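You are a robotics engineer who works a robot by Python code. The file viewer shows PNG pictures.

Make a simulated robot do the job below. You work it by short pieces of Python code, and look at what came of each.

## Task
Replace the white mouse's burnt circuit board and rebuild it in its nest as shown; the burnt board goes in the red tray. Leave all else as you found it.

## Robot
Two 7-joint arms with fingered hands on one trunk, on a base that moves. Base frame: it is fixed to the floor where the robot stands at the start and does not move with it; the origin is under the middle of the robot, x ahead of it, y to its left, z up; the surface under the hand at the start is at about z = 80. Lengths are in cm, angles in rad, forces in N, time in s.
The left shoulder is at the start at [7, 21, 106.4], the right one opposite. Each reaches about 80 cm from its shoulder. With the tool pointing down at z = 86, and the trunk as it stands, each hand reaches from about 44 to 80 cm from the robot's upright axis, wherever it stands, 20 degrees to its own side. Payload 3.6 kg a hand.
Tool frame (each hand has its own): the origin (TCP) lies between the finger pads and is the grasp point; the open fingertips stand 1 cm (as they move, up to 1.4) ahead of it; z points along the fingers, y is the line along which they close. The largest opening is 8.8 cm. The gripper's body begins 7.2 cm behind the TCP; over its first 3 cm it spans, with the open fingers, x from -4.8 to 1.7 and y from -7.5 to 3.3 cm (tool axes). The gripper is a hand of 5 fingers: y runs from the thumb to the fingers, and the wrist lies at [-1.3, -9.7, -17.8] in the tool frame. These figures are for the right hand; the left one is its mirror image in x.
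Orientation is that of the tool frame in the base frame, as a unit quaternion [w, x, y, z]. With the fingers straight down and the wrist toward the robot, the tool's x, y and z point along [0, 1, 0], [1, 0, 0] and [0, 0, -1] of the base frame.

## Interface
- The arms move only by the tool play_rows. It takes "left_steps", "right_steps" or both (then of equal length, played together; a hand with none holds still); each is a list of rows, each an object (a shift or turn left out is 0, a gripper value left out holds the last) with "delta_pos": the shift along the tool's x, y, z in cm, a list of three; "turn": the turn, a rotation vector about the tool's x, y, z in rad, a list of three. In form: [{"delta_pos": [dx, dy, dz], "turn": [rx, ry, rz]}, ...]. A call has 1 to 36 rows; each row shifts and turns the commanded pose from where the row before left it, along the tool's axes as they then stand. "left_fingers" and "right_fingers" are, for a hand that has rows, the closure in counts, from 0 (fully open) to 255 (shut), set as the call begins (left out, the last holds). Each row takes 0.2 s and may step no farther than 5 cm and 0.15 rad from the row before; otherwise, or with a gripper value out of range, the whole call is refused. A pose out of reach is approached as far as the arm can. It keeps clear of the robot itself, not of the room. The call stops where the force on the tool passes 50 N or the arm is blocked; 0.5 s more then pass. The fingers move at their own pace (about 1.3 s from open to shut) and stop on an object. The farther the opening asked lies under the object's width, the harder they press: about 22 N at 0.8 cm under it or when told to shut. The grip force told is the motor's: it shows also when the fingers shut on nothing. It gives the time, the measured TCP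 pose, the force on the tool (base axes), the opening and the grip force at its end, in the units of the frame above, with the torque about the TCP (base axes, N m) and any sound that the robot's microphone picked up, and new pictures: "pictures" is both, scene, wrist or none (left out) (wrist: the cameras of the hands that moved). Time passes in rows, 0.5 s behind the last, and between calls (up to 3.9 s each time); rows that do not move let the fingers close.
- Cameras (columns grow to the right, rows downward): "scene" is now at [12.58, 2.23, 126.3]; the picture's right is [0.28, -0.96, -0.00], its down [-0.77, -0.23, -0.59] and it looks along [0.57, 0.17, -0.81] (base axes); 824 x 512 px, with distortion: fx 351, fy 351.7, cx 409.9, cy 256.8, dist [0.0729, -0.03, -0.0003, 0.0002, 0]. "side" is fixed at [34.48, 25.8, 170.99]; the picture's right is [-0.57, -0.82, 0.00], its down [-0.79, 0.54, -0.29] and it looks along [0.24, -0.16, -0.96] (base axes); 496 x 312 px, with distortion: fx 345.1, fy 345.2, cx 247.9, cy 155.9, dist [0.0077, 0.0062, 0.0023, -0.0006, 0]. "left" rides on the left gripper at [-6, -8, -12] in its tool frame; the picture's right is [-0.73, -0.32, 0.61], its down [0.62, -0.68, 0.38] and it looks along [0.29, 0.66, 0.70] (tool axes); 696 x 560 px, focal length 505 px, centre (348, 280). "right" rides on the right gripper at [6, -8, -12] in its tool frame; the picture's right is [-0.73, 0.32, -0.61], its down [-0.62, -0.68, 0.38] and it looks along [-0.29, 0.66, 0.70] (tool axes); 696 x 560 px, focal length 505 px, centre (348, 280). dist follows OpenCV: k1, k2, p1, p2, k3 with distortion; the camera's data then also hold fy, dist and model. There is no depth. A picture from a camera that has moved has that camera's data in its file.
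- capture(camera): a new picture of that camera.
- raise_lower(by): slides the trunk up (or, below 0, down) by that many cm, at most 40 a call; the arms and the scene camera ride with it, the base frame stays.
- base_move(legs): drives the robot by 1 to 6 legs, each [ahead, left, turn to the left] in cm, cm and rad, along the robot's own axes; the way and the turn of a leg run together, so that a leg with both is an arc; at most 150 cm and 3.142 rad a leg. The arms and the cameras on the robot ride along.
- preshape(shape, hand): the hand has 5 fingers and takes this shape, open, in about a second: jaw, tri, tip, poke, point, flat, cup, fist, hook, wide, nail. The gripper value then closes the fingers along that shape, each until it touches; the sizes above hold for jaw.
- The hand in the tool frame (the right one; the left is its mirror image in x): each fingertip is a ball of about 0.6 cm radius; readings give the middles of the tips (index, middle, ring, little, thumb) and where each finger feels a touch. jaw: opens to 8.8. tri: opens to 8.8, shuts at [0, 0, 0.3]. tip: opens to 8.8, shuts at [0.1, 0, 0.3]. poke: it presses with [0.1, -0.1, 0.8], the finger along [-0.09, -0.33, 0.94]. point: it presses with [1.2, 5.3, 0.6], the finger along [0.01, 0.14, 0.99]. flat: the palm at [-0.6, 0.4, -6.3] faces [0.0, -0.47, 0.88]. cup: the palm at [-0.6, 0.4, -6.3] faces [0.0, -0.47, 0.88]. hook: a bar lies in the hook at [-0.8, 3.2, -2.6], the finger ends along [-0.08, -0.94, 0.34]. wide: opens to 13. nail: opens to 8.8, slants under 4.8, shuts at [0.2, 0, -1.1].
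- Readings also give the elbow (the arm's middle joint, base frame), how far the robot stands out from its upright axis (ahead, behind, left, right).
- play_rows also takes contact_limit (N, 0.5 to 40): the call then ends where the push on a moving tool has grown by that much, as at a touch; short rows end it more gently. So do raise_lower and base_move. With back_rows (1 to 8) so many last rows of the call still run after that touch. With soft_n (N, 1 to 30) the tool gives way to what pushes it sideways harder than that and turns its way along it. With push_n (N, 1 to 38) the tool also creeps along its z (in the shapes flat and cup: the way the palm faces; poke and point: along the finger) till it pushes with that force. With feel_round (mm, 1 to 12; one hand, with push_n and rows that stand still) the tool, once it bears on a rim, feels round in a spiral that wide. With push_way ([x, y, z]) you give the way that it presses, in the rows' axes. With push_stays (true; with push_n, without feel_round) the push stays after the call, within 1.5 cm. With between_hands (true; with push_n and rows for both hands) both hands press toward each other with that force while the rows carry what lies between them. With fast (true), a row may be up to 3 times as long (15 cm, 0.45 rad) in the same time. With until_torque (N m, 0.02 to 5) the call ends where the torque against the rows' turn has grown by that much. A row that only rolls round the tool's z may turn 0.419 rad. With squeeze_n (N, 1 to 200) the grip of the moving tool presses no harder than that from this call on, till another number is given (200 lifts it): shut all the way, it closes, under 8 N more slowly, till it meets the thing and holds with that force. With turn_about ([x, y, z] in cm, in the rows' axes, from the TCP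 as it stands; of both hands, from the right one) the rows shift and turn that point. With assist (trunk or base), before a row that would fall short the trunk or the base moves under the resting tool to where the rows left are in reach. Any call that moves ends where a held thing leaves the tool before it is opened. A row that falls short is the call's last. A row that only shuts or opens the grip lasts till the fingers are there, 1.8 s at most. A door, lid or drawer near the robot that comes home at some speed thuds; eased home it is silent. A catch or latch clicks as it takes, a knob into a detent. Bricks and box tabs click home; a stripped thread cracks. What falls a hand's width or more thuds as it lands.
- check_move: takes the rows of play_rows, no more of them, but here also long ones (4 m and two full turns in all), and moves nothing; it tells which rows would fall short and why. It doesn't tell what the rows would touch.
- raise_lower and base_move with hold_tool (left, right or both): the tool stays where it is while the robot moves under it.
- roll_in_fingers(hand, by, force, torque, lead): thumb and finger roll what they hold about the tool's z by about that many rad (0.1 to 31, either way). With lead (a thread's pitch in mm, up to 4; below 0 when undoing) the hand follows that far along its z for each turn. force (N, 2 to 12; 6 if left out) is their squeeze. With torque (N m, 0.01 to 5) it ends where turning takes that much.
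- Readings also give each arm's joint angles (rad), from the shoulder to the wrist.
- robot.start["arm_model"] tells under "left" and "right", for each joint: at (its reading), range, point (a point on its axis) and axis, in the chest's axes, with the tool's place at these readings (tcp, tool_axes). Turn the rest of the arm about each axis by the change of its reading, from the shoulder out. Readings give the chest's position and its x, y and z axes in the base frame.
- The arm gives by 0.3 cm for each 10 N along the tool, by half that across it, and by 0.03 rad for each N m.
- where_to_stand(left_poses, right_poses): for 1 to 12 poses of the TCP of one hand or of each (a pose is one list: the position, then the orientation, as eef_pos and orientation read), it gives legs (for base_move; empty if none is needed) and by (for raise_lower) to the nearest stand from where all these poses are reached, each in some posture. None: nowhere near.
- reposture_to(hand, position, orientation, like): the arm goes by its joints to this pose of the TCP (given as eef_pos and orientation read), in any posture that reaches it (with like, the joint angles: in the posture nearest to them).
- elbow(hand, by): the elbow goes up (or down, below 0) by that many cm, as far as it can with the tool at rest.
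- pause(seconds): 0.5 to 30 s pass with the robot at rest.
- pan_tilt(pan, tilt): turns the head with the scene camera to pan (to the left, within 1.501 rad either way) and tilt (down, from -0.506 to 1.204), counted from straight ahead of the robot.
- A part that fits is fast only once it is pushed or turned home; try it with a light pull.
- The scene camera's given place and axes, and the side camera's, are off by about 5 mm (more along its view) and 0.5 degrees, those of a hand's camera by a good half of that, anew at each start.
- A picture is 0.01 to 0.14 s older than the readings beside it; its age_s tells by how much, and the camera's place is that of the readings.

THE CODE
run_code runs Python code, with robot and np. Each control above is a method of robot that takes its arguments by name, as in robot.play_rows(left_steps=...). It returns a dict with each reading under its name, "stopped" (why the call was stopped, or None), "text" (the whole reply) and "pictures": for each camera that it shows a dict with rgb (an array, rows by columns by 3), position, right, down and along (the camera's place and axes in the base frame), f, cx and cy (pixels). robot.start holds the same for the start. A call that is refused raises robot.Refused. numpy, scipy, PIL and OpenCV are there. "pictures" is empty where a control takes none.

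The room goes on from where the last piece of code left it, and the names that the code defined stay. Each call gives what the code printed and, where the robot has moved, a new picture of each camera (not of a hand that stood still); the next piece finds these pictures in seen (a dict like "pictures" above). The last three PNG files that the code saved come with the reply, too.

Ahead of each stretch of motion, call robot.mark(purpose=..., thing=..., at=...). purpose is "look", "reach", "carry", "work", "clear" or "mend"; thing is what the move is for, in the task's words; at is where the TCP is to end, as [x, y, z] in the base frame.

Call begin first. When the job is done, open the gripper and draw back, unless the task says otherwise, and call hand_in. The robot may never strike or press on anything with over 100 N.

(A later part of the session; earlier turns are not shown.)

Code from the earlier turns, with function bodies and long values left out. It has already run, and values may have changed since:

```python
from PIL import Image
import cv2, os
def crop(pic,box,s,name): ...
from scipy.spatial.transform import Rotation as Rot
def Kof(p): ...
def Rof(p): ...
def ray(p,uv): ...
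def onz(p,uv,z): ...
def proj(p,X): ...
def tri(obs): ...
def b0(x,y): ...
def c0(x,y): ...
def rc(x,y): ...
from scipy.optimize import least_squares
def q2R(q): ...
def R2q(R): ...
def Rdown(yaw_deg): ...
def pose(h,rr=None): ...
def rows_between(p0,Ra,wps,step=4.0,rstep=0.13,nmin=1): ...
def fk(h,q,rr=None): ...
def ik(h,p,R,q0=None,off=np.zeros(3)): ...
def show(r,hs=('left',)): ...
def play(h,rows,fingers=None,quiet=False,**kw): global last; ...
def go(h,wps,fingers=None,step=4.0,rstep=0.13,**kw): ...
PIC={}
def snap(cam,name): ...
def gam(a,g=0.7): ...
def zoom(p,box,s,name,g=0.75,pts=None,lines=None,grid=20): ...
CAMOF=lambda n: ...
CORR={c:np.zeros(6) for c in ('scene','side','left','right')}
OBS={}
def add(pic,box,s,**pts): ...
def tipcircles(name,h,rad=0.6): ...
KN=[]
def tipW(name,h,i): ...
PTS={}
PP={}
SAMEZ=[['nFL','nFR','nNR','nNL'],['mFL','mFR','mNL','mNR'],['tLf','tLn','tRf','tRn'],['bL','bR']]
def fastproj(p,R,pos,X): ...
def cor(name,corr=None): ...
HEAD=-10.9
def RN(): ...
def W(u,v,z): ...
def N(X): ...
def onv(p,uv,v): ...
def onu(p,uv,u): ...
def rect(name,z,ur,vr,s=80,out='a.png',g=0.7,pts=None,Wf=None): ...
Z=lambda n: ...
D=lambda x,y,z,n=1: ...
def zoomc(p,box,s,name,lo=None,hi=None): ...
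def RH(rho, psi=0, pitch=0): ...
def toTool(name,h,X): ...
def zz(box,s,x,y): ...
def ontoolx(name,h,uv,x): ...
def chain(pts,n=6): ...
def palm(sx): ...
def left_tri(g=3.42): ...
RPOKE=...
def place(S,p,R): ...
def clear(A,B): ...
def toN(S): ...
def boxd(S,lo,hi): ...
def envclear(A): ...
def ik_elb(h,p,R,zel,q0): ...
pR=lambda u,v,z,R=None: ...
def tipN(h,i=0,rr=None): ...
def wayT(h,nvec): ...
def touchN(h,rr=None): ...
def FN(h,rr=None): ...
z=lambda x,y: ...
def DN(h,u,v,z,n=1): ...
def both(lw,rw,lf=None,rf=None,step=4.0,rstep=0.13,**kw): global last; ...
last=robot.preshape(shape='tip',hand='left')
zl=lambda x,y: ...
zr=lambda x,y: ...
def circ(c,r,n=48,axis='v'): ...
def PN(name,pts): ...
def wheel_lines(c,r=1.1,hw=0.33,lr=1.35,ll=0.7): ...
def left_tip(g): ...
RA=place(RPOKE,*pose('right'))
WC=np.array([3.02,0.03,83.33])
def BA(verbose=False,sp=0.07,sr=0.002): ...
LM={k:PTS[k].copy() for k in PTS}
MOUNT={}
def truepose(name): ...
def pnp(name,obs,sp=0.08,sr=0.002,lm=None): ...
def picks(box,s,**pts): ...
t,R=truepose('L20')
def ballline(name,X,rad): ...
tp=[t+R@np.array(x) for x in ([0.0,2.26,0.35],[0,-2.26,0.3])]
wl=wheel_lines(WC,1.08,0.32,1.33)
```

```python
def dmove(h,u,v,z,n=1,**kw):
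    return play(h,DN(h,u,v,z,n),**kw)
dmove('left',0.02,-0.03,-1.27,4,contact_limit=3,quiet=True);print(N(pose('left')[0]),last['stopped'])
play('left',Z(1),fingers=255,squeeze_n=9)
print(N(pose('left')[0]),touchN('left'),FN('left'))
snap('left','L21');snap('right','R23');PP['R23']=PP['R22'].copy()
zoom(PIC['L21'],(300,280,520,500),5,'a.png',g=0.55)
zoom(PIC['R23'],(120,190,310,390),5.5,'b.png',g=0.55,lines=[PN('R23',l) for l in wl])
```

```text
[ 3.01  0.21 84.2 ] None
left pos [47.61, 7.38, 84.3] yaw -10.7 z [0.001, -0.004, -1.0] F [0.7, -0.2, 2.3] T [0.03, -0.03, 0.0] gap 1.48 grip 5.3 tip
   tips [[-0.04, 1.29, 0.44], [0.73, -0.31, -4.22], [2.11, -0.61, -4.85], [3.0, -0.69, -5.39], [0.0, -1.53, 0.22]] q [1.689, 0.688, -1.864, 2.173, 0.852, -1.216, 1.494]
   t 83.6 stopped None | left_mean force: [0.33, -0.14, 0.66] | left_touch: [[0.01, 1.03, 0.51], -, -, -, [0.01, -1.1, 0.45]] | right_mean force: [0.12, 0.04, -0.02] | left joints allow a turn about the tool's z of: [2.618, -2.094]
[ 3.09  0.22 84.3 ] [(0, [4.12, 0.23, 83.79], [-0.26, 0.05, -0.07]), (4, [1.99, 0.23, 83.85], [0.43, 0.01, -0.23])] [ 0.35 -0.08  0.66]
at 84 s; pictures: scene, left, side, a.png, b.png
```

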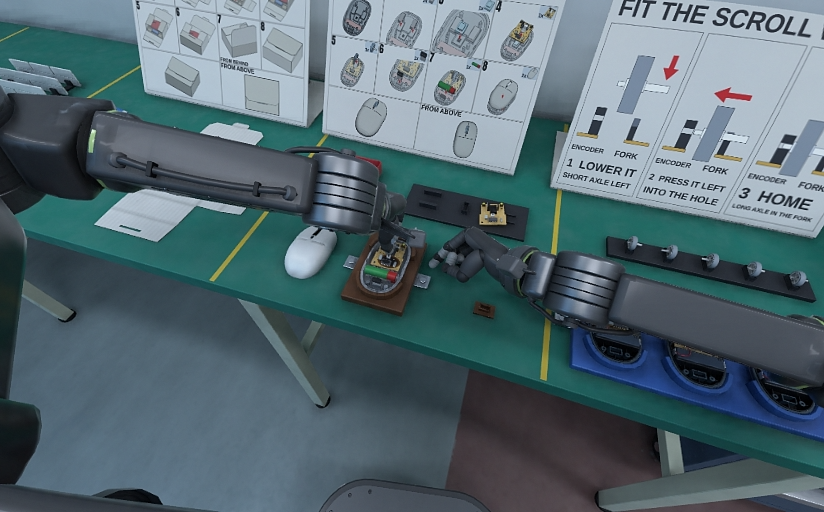

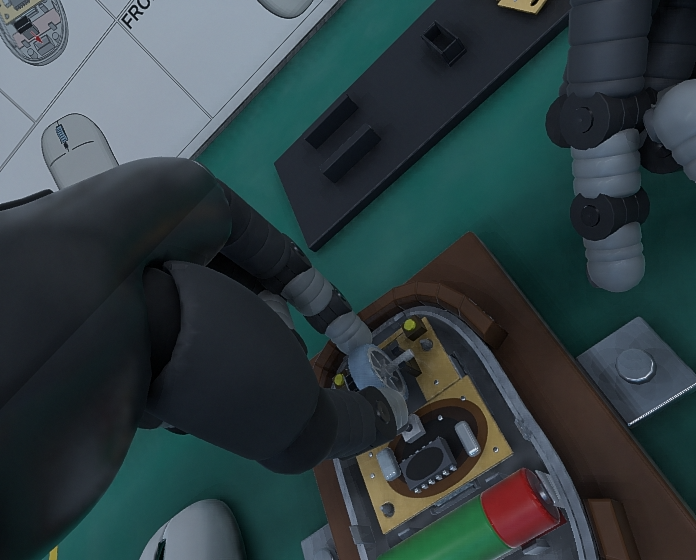

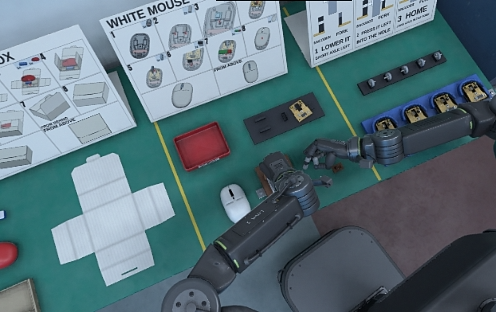

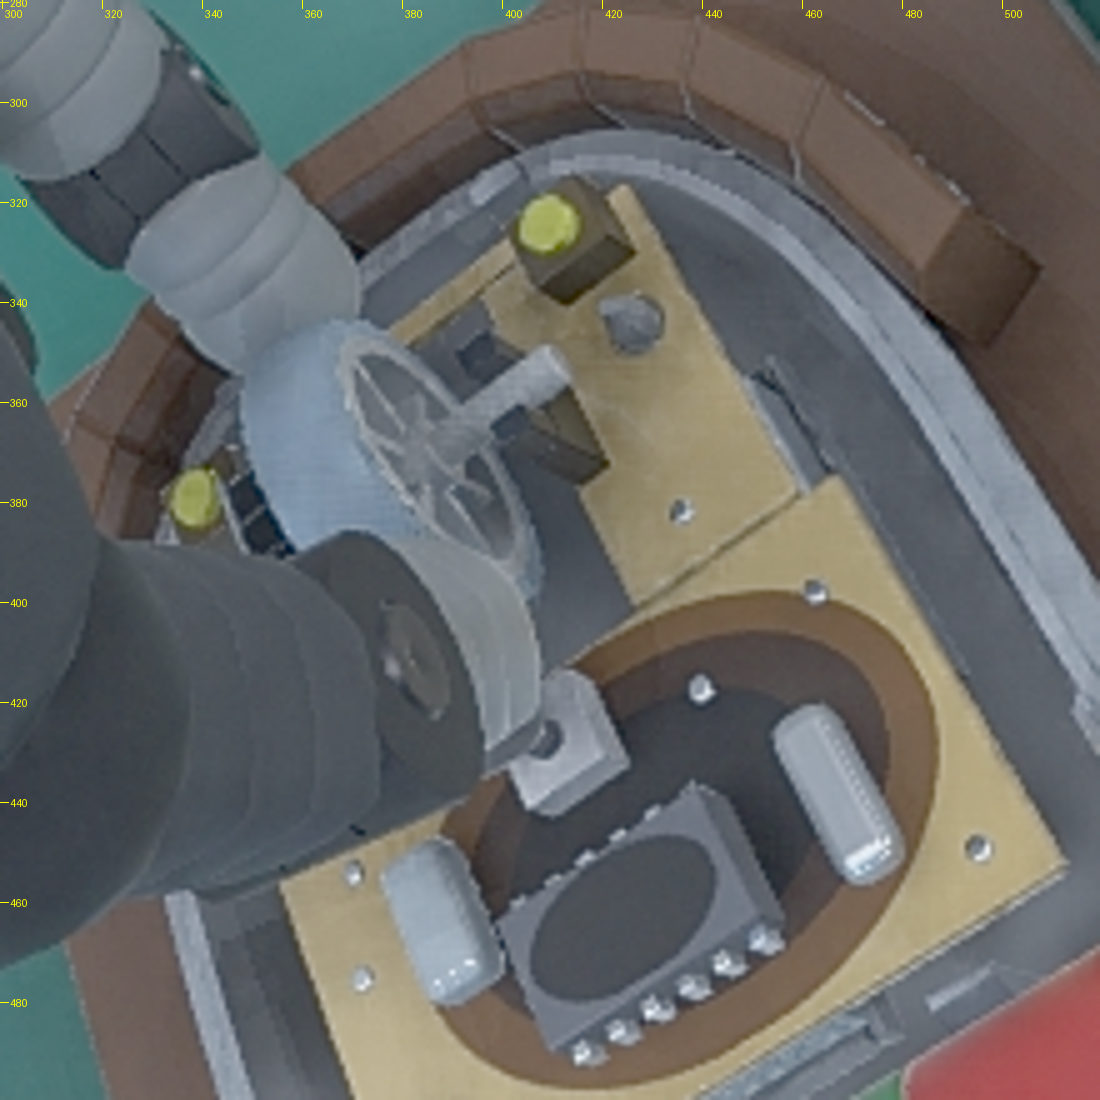

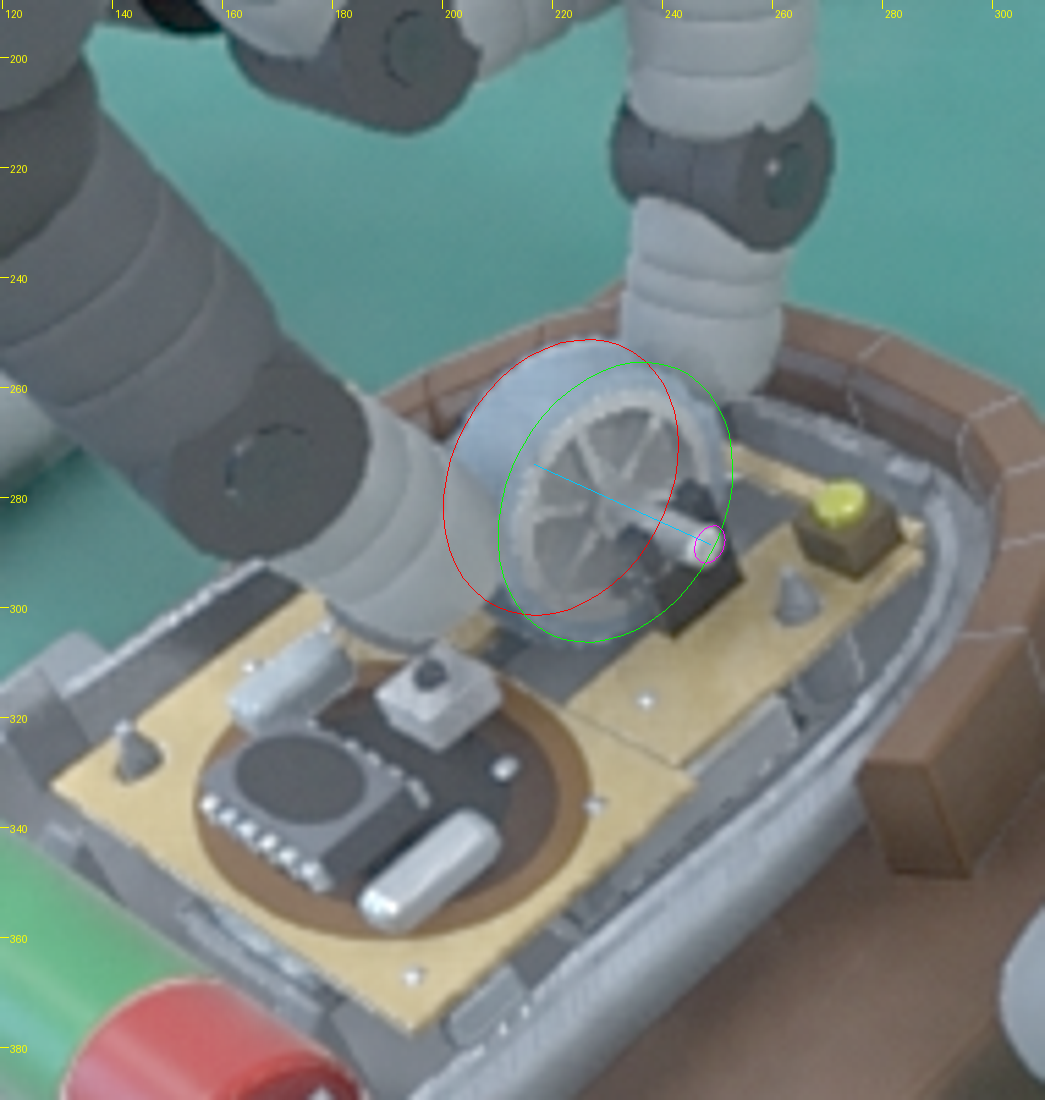

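```python
print(pnp('L21',picks((300,280),5,o_swR=(549,222),o_swL=(195,497),o_s1=(682,511),o_s2=(701,689),o_s3=(979,848),o_s4=(816,591),o_RR=(1068,863),o_stR=(836,474))))
t,R=truepose('L21');print(N(t),RN().T@R, 'wheel in tool',R.T@(W(*WC)-t))
WHEEL_HOME_T=R.T@(W(*WC)-t)
for nm,a,b in [('idx',(270,300),(700,325)),('th',(420,640),(420,545))]:
    X,e=tri([(cor('L21'),zz((300,280),5,*a)),(cor('R23'),zz((120,190),5.5,*b))]);print(nm,N(X),e,R.T@(X-t))
r_=robot.capture(camera='left');print([k for k in r_.keys()])
```

```text
{'o_swR': [-0.4, 0.1], 'o_swL': [0.1, -0.1], 'o_s1': [0.1, 0.2], 'o_s2': [0.0, 0.0], 'o_s3': [0.2, -0.1], 'o_s4': [0.2, -0.2], 'o_RR': [-0.5, 0.5], 'o_stR': [0.0, -0.2]}
[ 3.02  0.19 84.11] [[-0.01  1.    0.  ]
 [ 1.    0.01 -0.  ]
 [-0.    0.   -1.  ]] wheel in tool [-0.16 -0.01  0.78]
idx [ 4.41  0.12 83.84] [0.04, 0.04] [-0.08  1.38  0.27]
th [ 1.66  0.02 83.92] [0.04, 0.04] [-0.16 -1.37  0.18]
['stopped', 'text', 'taken', 'pictures']
at 84 s; pictures: none, as the robot has not moved
```

```python
robot.mark(purpose="work", thing="scroll wheel", at=W(3.02,-0.4,84.1).tolist())
play('left',DN('left',0,-0.55,0,6)+Z(3),contact_limit=9)
print(N(pose('left')[0]),touchN('left'),FN('left'))
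snap('left','L22');snap('right','R24');PP['R24']=PP['R22'].copy()
zoom(PIC['L22'],(300,280,520,500),5,'a.png',g=0.55)
zoom(PIC['R24'],(120,190,310,390),5.5,'b.png',g=0.55,lines=[PN('R24',l) for l in wl])
```

```text
left pos [47.33, 6.83, 84.23] yaw -10.6 z [-0.0, -0.003, -1.0] F [2.3, 5.3, 2.9] T [0.01, -0.02, 0.02] gap 1.64 grip 5.1 tip
   tips [[-0.04, 1.38, 0.46], [0.64, -0.24, -4.57], [2.1, -0.56, -5.06], [3.08, -0.59, -5.6], [0.1, -1.54, 0.22]] q [1.686, 0.672, -1.859, 2.169, 0.852, -1.229, 1.504]
   t 85.6 stopped None | left_mean force: [2.19, 4.61, 2.18] | left_touch: [[-0.08, 0.96, 0.44], -, -, -, [0.12, -1.09, 0.4]] | right_mean force: [-0.07, 0.02, 0.01] | left joints allow a turn about the tool's z of: [2.618, -1.92]
[ 2.92 -0.37 84.23] [(0, [3.88, -0.44, 83.79], [-0.42, -0.04, 0.02]), (4, [1.83, -0.26, 83.83], [0.45, 0.02, -0.18])] [1.28 4.94 2.18]
at 86 s; pictures: scene, left, side, a.png, b.png
```

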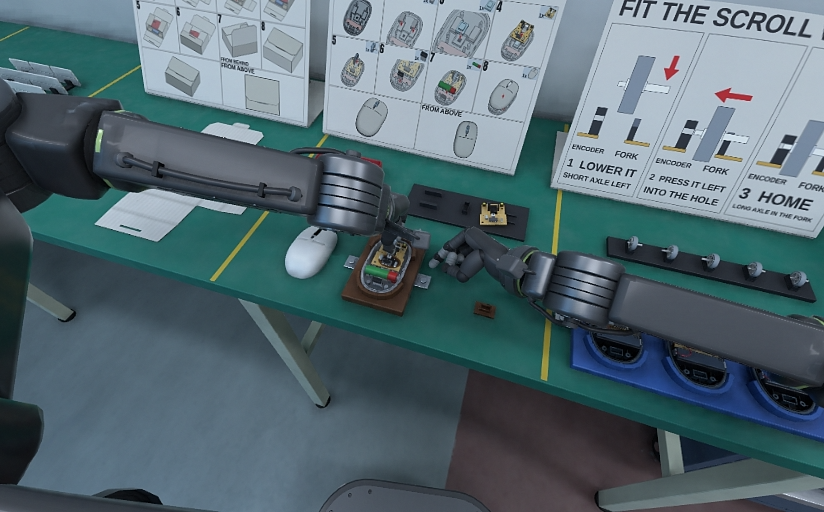

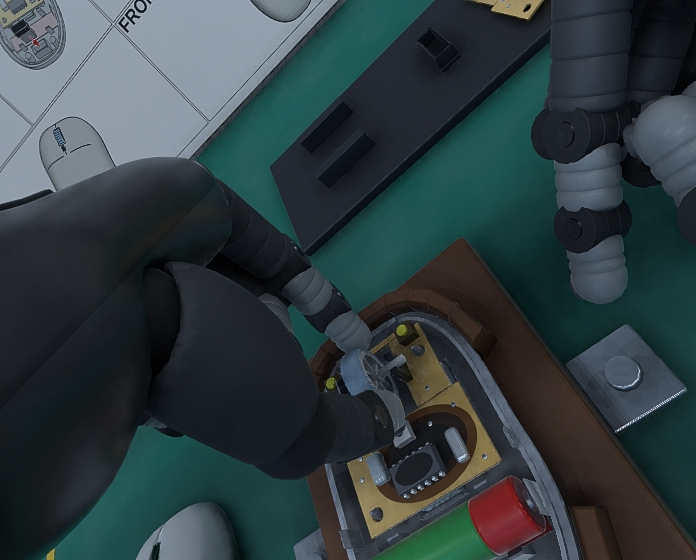

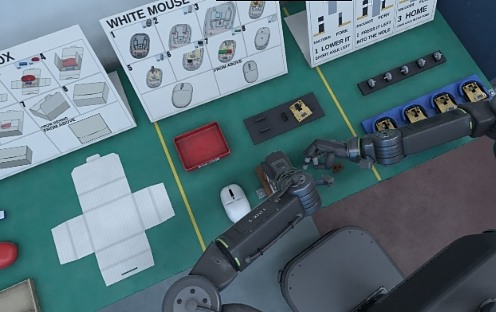

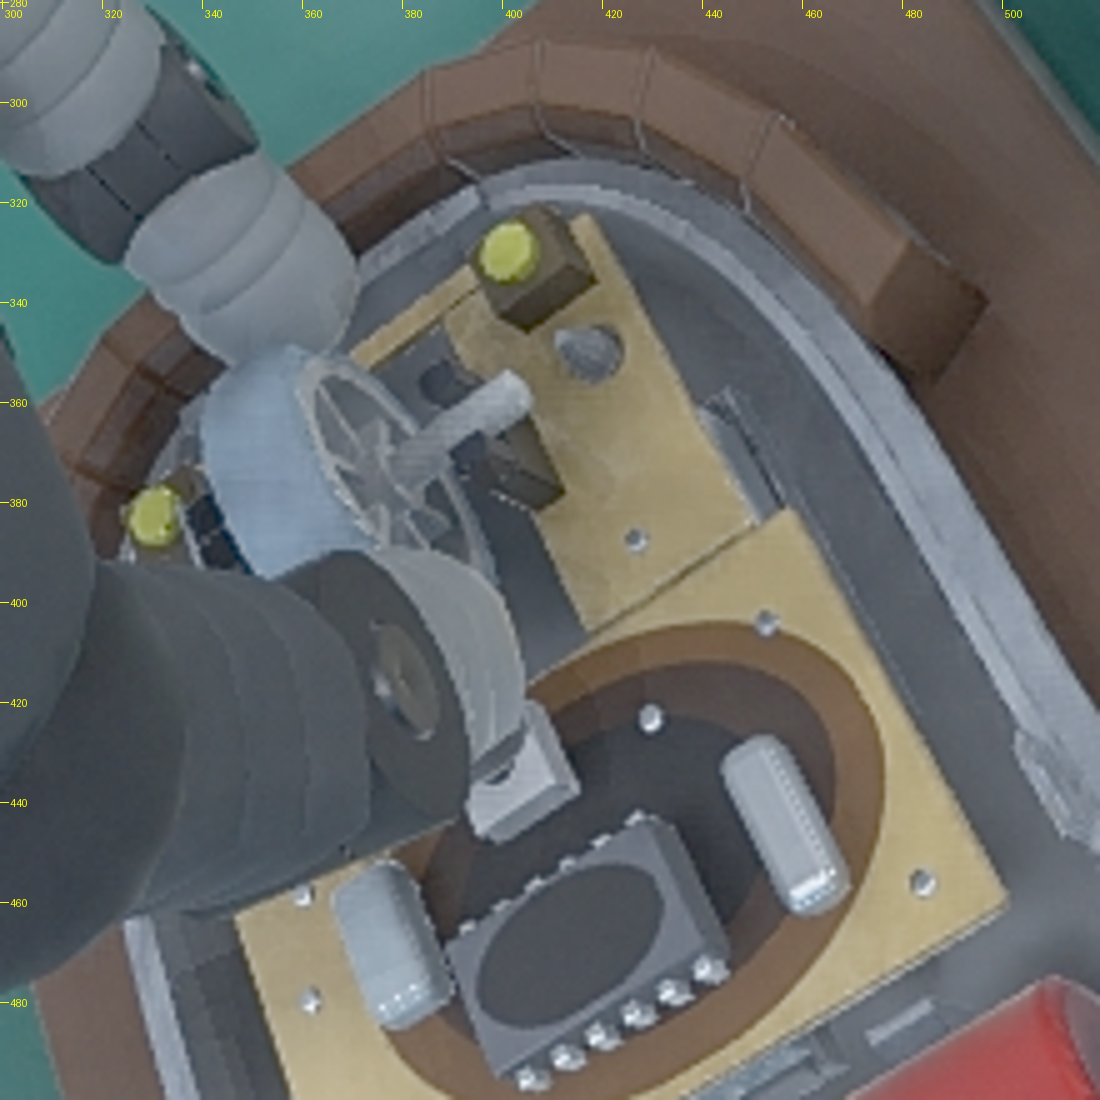

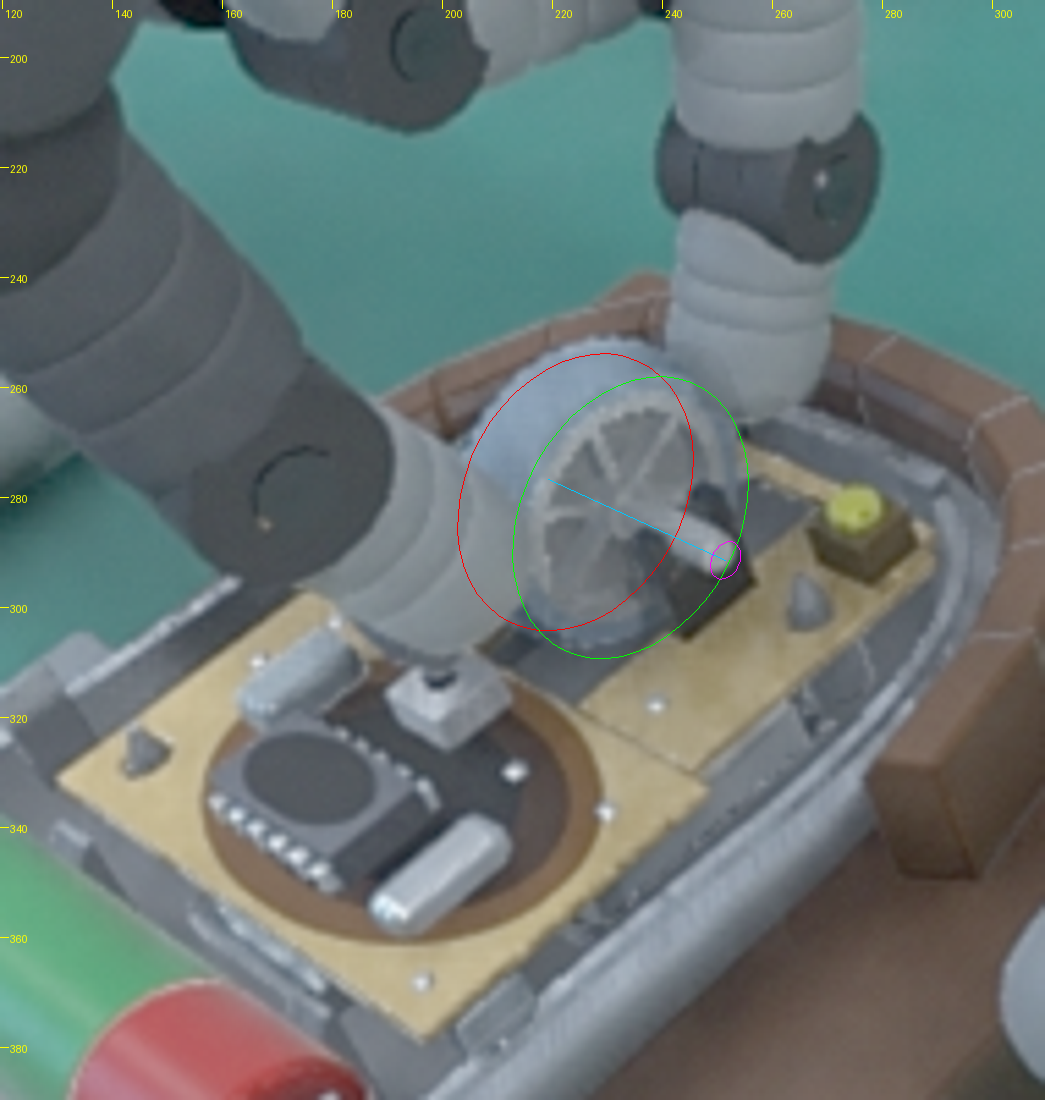

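```python
def panel(items,name,g=0.45):
    ims=[]
    for n,box,s in items:
        zoom(PIC[n],box,s,'tmp.png',g=g,grid=10);ims.append(Image.open('tmp.png').copy())
    im=Image.new('RGB',(sum(i.width for i in ims),max(i.height for i in ims)));x=0
    for i in ims: im.paste(i,(x,0));x+=i.width
    im.save(name);os.remove('tmp.png')
panel([('L20',(350,370,390,420),14),('R1',(110,315,165,365),14)],'a.png')
panel([('S0',(400,35,450,85),12),('S3',(335,40,385,90),12)],'b.png',g=1.0)
panel([('L19',(0,150,70,230),8),('L20',(0,0,100,190),4)],'c.png',g=0.8)
```

```text
at 86 s; pictures: a.png, b.png, c.png
```

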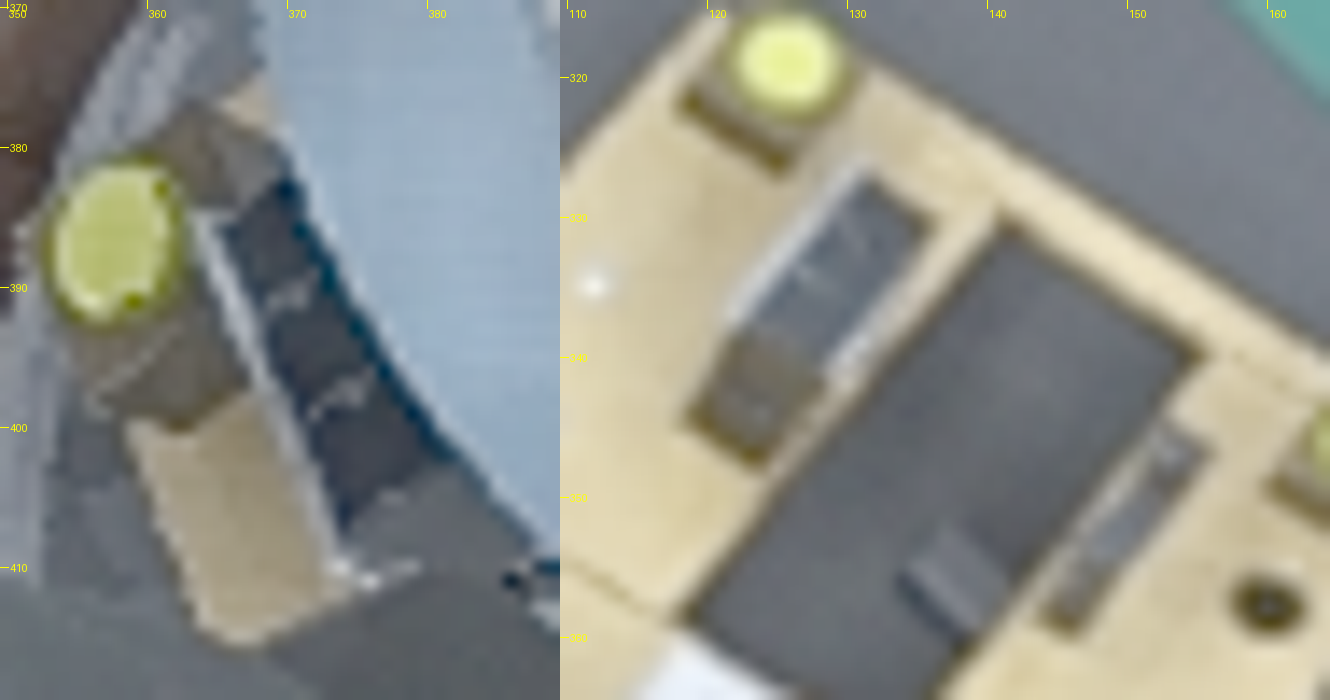

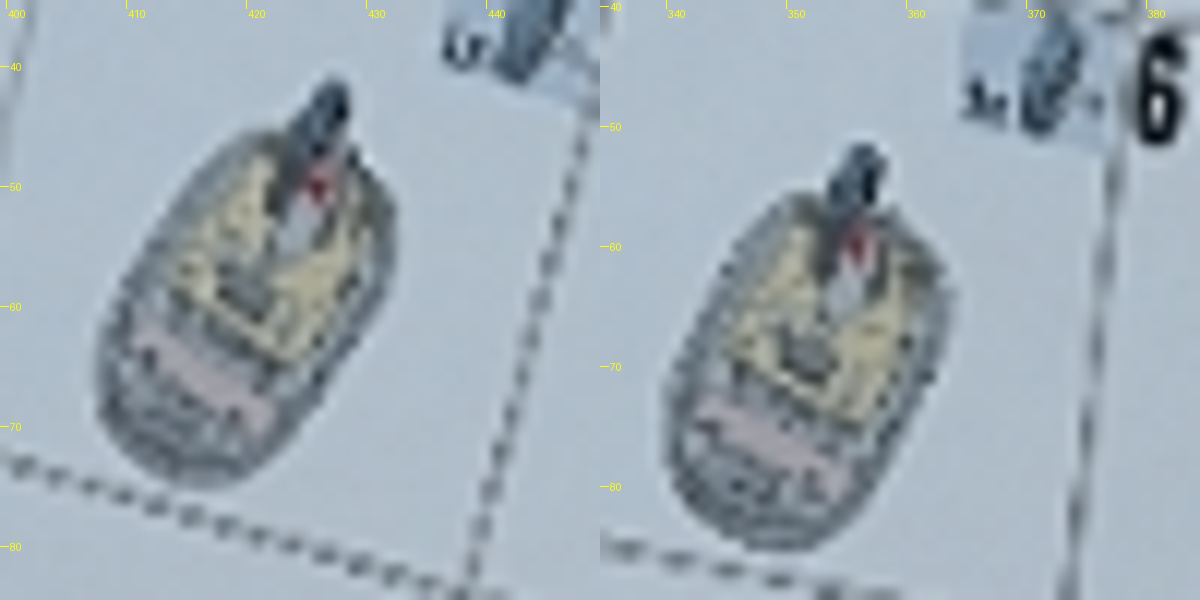

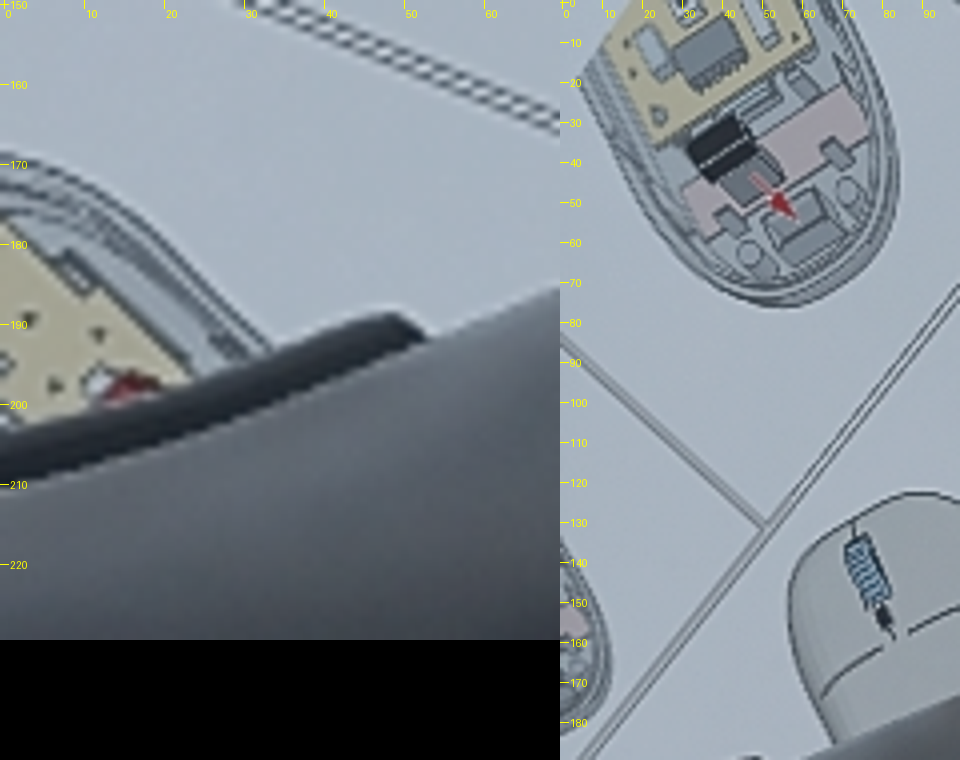

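```python
robot.mark(purpose="mend", thing="scroll wheel", at=W(3.02,0.2,83.85).tolist())
play('left',Z(1),fingers=178,quiet=True);print(last['left_finger_gap'],N(pose('left')[0]))
play('left',DN('left',0.04,0.58,-0.05,2)+DN('left',0,0,-0.27,2),contact_limit=3,quiet=True);print(N(pose('left')[0]),last['stopped'],touchN('left'))
snap('left','L23');snap('right','R25');PP['R25']=PP['R22'].copy()
zoom(PIC['L23'],(300,280,520,500),5,'a.png',g=0.55)
zoom(PIC['R25'],(120,190,310,390),5.5,'b.png',g=0.55)
```

```text
2.55 [ 3.11 -0.2  84.15]
[ 3.2   0.25 83.9 ] None []
at 89 s; pictures: scene, left, side, a.png, b.png
```

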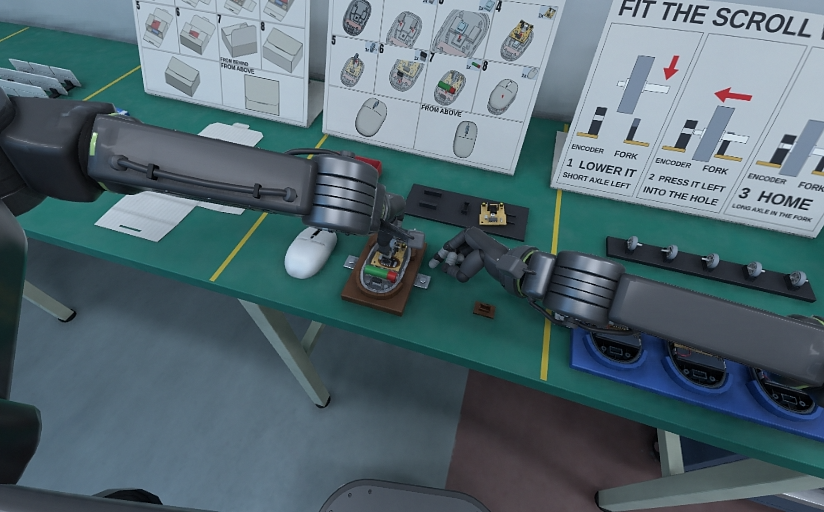

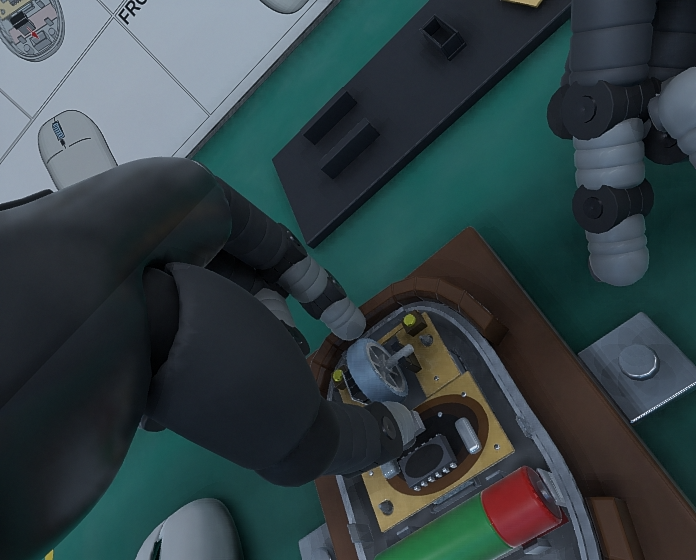

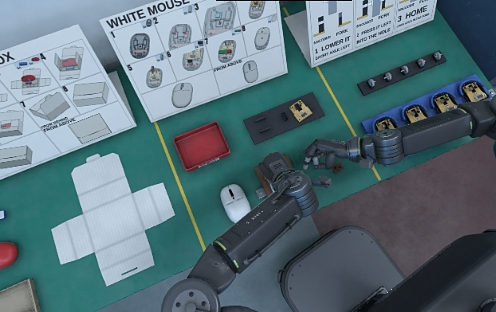

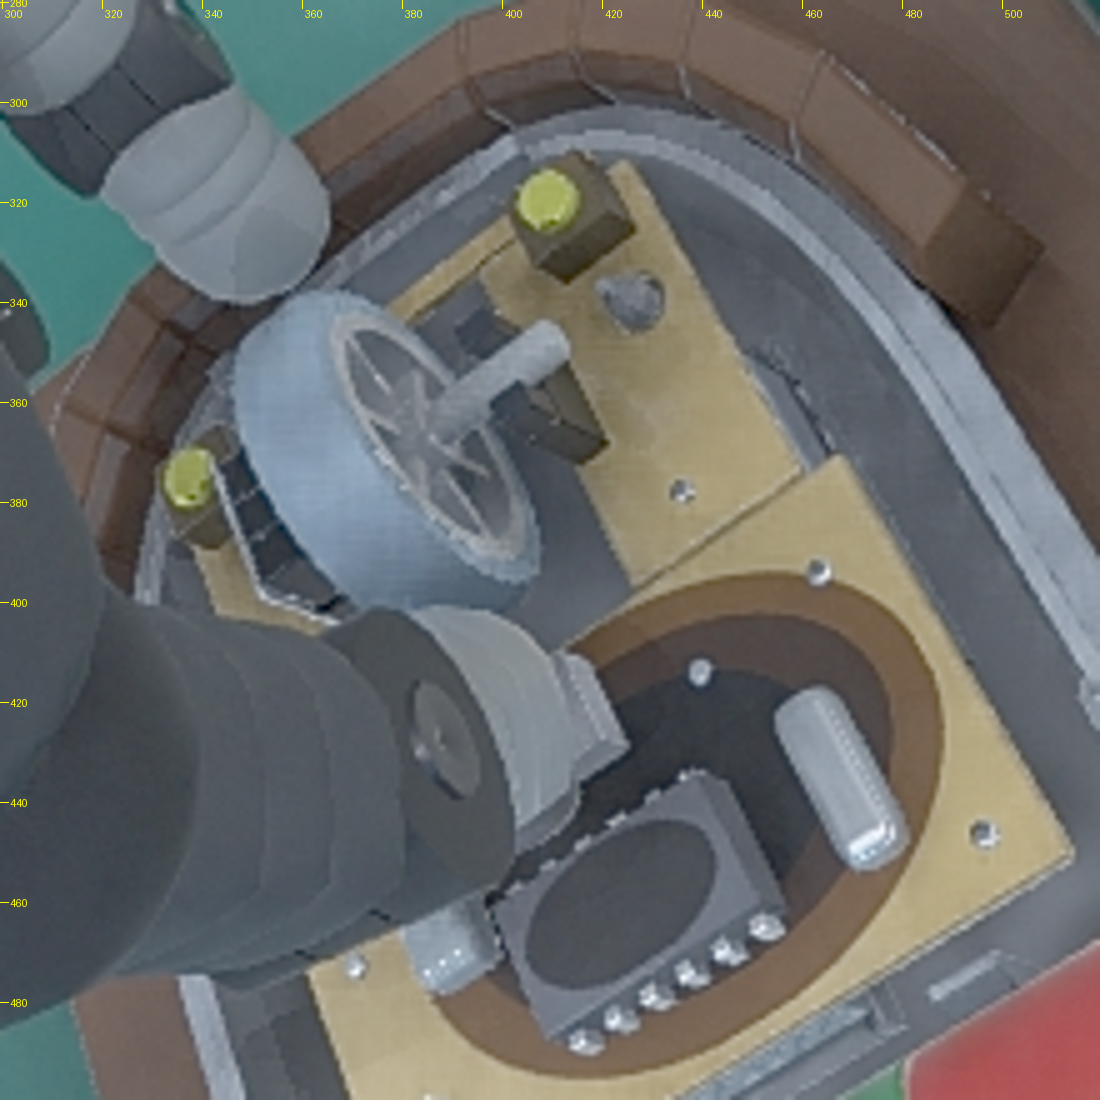

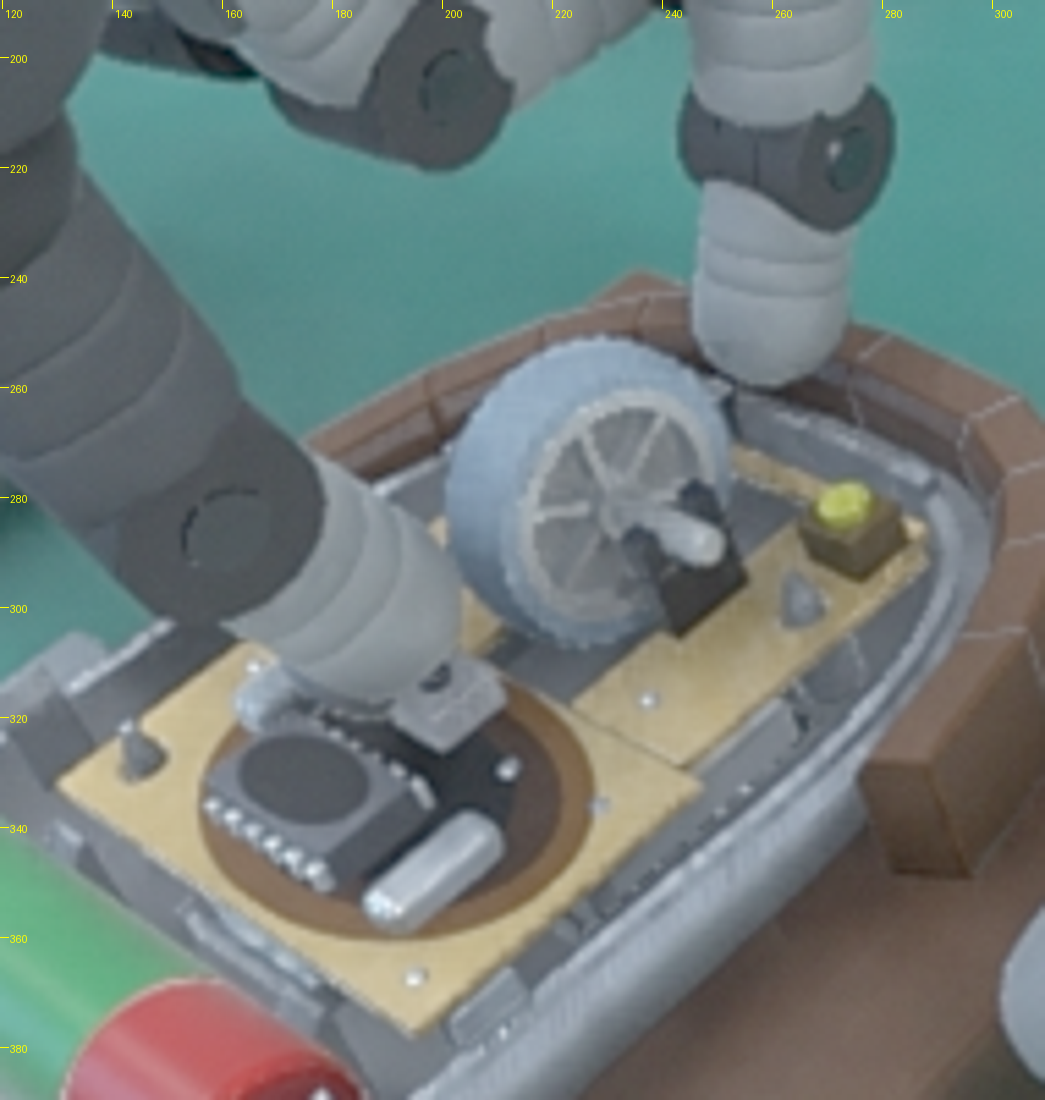

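```python
def yellow_center(name,uv,rad=12):
    a=PIC[name]['rgb'].astype(float);x0,y0=int(uv[0])-rad,int(uv[1])-rad
    w=a[max(y0,0):y0+2*rad+1,max(x0,0):x0+2*rad+1]
    s=(w[...,1]-w[...,2])-1.5*np.maximum(w[...,0]-w[...,1]+4,0)-1.0*np.maximum(w[...,1]-w[...,0]-25,0)
    s=cv2.GaussianBlur(s,(0,0),0.8)
    if s.max()<25: return None
    m=(s>0.55*s.max()).astype(np.uint8);n,lab=cv2.connectedComponents(m);iy,ix=np.unravel_index(s.argmax(),s.shape);m=lab==lab[iy,ix]
    ys,xs=np.nonzero(m);return np.array([xs.mean()+max(x0,0),ys.mean()+max(y0,0)])
def dot_center(name,uv,rad=3):
    a=PIC[name]['rgb'].astype(np.float32);s=a[...,2]-0.5*a[...,0];s=cv2.GaussianBlur(s,(0,0),1.3)-cv2.GaussianBlur(s,(0,0),3.5)
    x0,y0=int(round(uv[0]))-rad,int(round(uv[1]))-rad;w=s[y0:y0+2*rad+1,x0:x0+2*rad+1]
    if w.shape!=(2*rad+1,2*rad+1): return None
    iy,ix=np.unravel_index(w.argmax(),w.shape)
    if min(iy,ix)==0 or max(iy,ix)==2*rad or w.max()<2.5: return None
    dx=0.5*(w[iy,ix-1]-w[iy,ix+1])/(w[iy,ix-1]-2*w[iy,ix]+w[iy,ix+1]);dy=0.5*(w[iy-1,ix]-w[iy+1,ix])/(w[iy-1,ix]-2*w[iy,ix]+w[iy+1,ix])
    return np.array([x0+ix+dx,y0+iy+dy])
def autofix(name,dots=('o_s1','o_s2','o_s3','o_s4'),yel=('o_swR','o_swL'),lm=None):
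    lm=lm or LM;PP[name]=np.zeros(6);p=cor(name);obs={};sh=None
    for k in yel:
        uv=proj(p,lm[k])[0];c=yellow_center(name,uv+(0 if sh is None else sh),12 if sh is None else 7)
        if c is not None and (sh is None or np.linalg.norm(c-uv-sh)<2.5):
            obs[k]=c;sh=c-uv if sh is None else sh
    for k in dots:
        c=dot_center(name,proj(p,lm[k])[0]+(0 if sh is None else sh))
        if c is not None: obs[k]=c
    return pnp(name,obs,lm=lm)
print(autofix('L23'));t,R=truepose('L23');print(N(t),'wheel in tool',R.T@(W(*WC)-t))
print(autofix('R25',yel=('o_swR',)))
for nm,a,b in [('idx',(243,215),(769,308)),('th',(465,720),(375,615))]:
    X,e=tri([(cor('L23'),zz((300,280),5,*a)),(cor('R25'),zz((120,190),5.5,*b))]);print(nm,N(X),e,R.T@(X-t))
```

```text
{'o_swR': [-0.3, -0.0], 'o_swL': [-0.0, 0.2], 'o_s1': [-0.1, 0.3], 'o_s2': [0.6, 0.4], 'o_s3': [-0.0, -0.5], 'o_s4': [0.1, -0.3]}
[ 3.1   0.35 83.81] wheel in tool [-0.32 -0.08  0.48]
{'o_swR': [-0.0, -0.2], 'o_s1': [-0.1, 0.1], 'o_s2': [-0.0, -0.0], 'o_s3': [0.6, 0.1], 'o_s4': [-0.3, -0.0]}
idx [ 5.12  0.2  83.56] [0.02, 0.02] [-0.16  2.02  0.25]
th [ 1.18  0.12 83.64] [0.03, 0.03] [-0.22 -1.92  0.17]
at 89 s; pictures: none, as the robot has not moved
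```

```python
robot.mark(purpose="work", thing="scroll wheel", at=W(3.02,-0.3,83.85).tolist())
play('left',DN('left',-0.08,-0.06,-0.03,1)+Z(4),fingers=255,squeeze_n=20)
print(N(pose('left')[0]),touchN('left'),FN('left'))
snap('left','L24')
play('left',DN('left',0,-0.55,0,6)+Z(3),contact_limit=14)
print(N(pose('left')[0]),touchN('left'),FN('left'))
snap('left','L25');snap('right','R26');PP['R26']=PP['R25'].copy()
zoom(PIC['L24'],(300,280,520,500),5,'c.png',g=0.55)
zoom(PIC['L25'],(300,280,520,500),5,'a.png',g=0.55)
zoom(PIC['R26'],(120,190,310,390),5.5,'b.png',g=0.55)
```

```text
left pos [47.65, 7.35, 83.94] yaw -10.7 z [0.001, -0.004, -1.0] F [0.8, 0.5, 2.5] T [-0.03, 0.01, 0.03] gap 1.45 grip 20.3 tip
   tips [[-0.03, 1.41, 0.42], [0.72, -0.27, -4.64], [2.1, -0.55, -5.21], [2.98, -0.62, -5.65], [-0.01, -1.56, 0.19]] q [1.677, 0.689, -1.862, 2.169, 0.841, -1.216, 1.494]
   t 90.7 stopped None | left_mean force: [0.77, 0.1, 2.2] | left_touch: [[-0.04, 1.13, 0.37], -, -, -, [0.01, -1.06, 0.35]] | right_mean force: [-0.13, -0.06, -0.1] | left joints allow a turn about the tool's z of: [2.618, -2.094]
[ 3.14  0.2  83.94] [(0, [4.27, 0.16, 83.57], [-0.28, -0.01, 0.05]), (4, [2.08, 0.21, 83.59], [0.5, 0.02, -0.16])] [0.74 0.24 2.2 ]
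left pos [47.57, 7.03, 83.88] yaw -10.5 z [-0.0, -0.003, -1.0] F [1.6, 7.4, 3.8] T [0.0, 0.01, 0.03] gap 1.41 grip 19.8 tip
   tips [[-0.03, 1.41, 0.42], [0.71, -0.2, -5.03], [2.15, -0.41, -5.49], [3.11, -0.53, -5.95], [0.08, -1.48, 0.27]] q [1.676, 0.674, -1.857, 2.168, 0.843, -1.23, 1.503]
   t 92.6 stopped None | left_mean force: [1.63, 7.16, 3.68] | left_touch: [[-0.01, 1.09, 0.39], -, -, -, [0.09, -1.09, 0.25]] | right_mean force: [-0.06, -0.1, 0.26] | left joints allow a turn about the tool's z of: [2.618, -2.094]
[ 3.12 -0.13 83.88] [(0, [4.21, -0.13, 83.49], [-0.32, 0.02, 0.03]), (4, [2.03, -0.05, 83.63], [0.39, 0.01, 0.02])] [0.25 7.34 3.68]
at 93 s; pictures: scene, left, side, c.png, a.png, b.png
```

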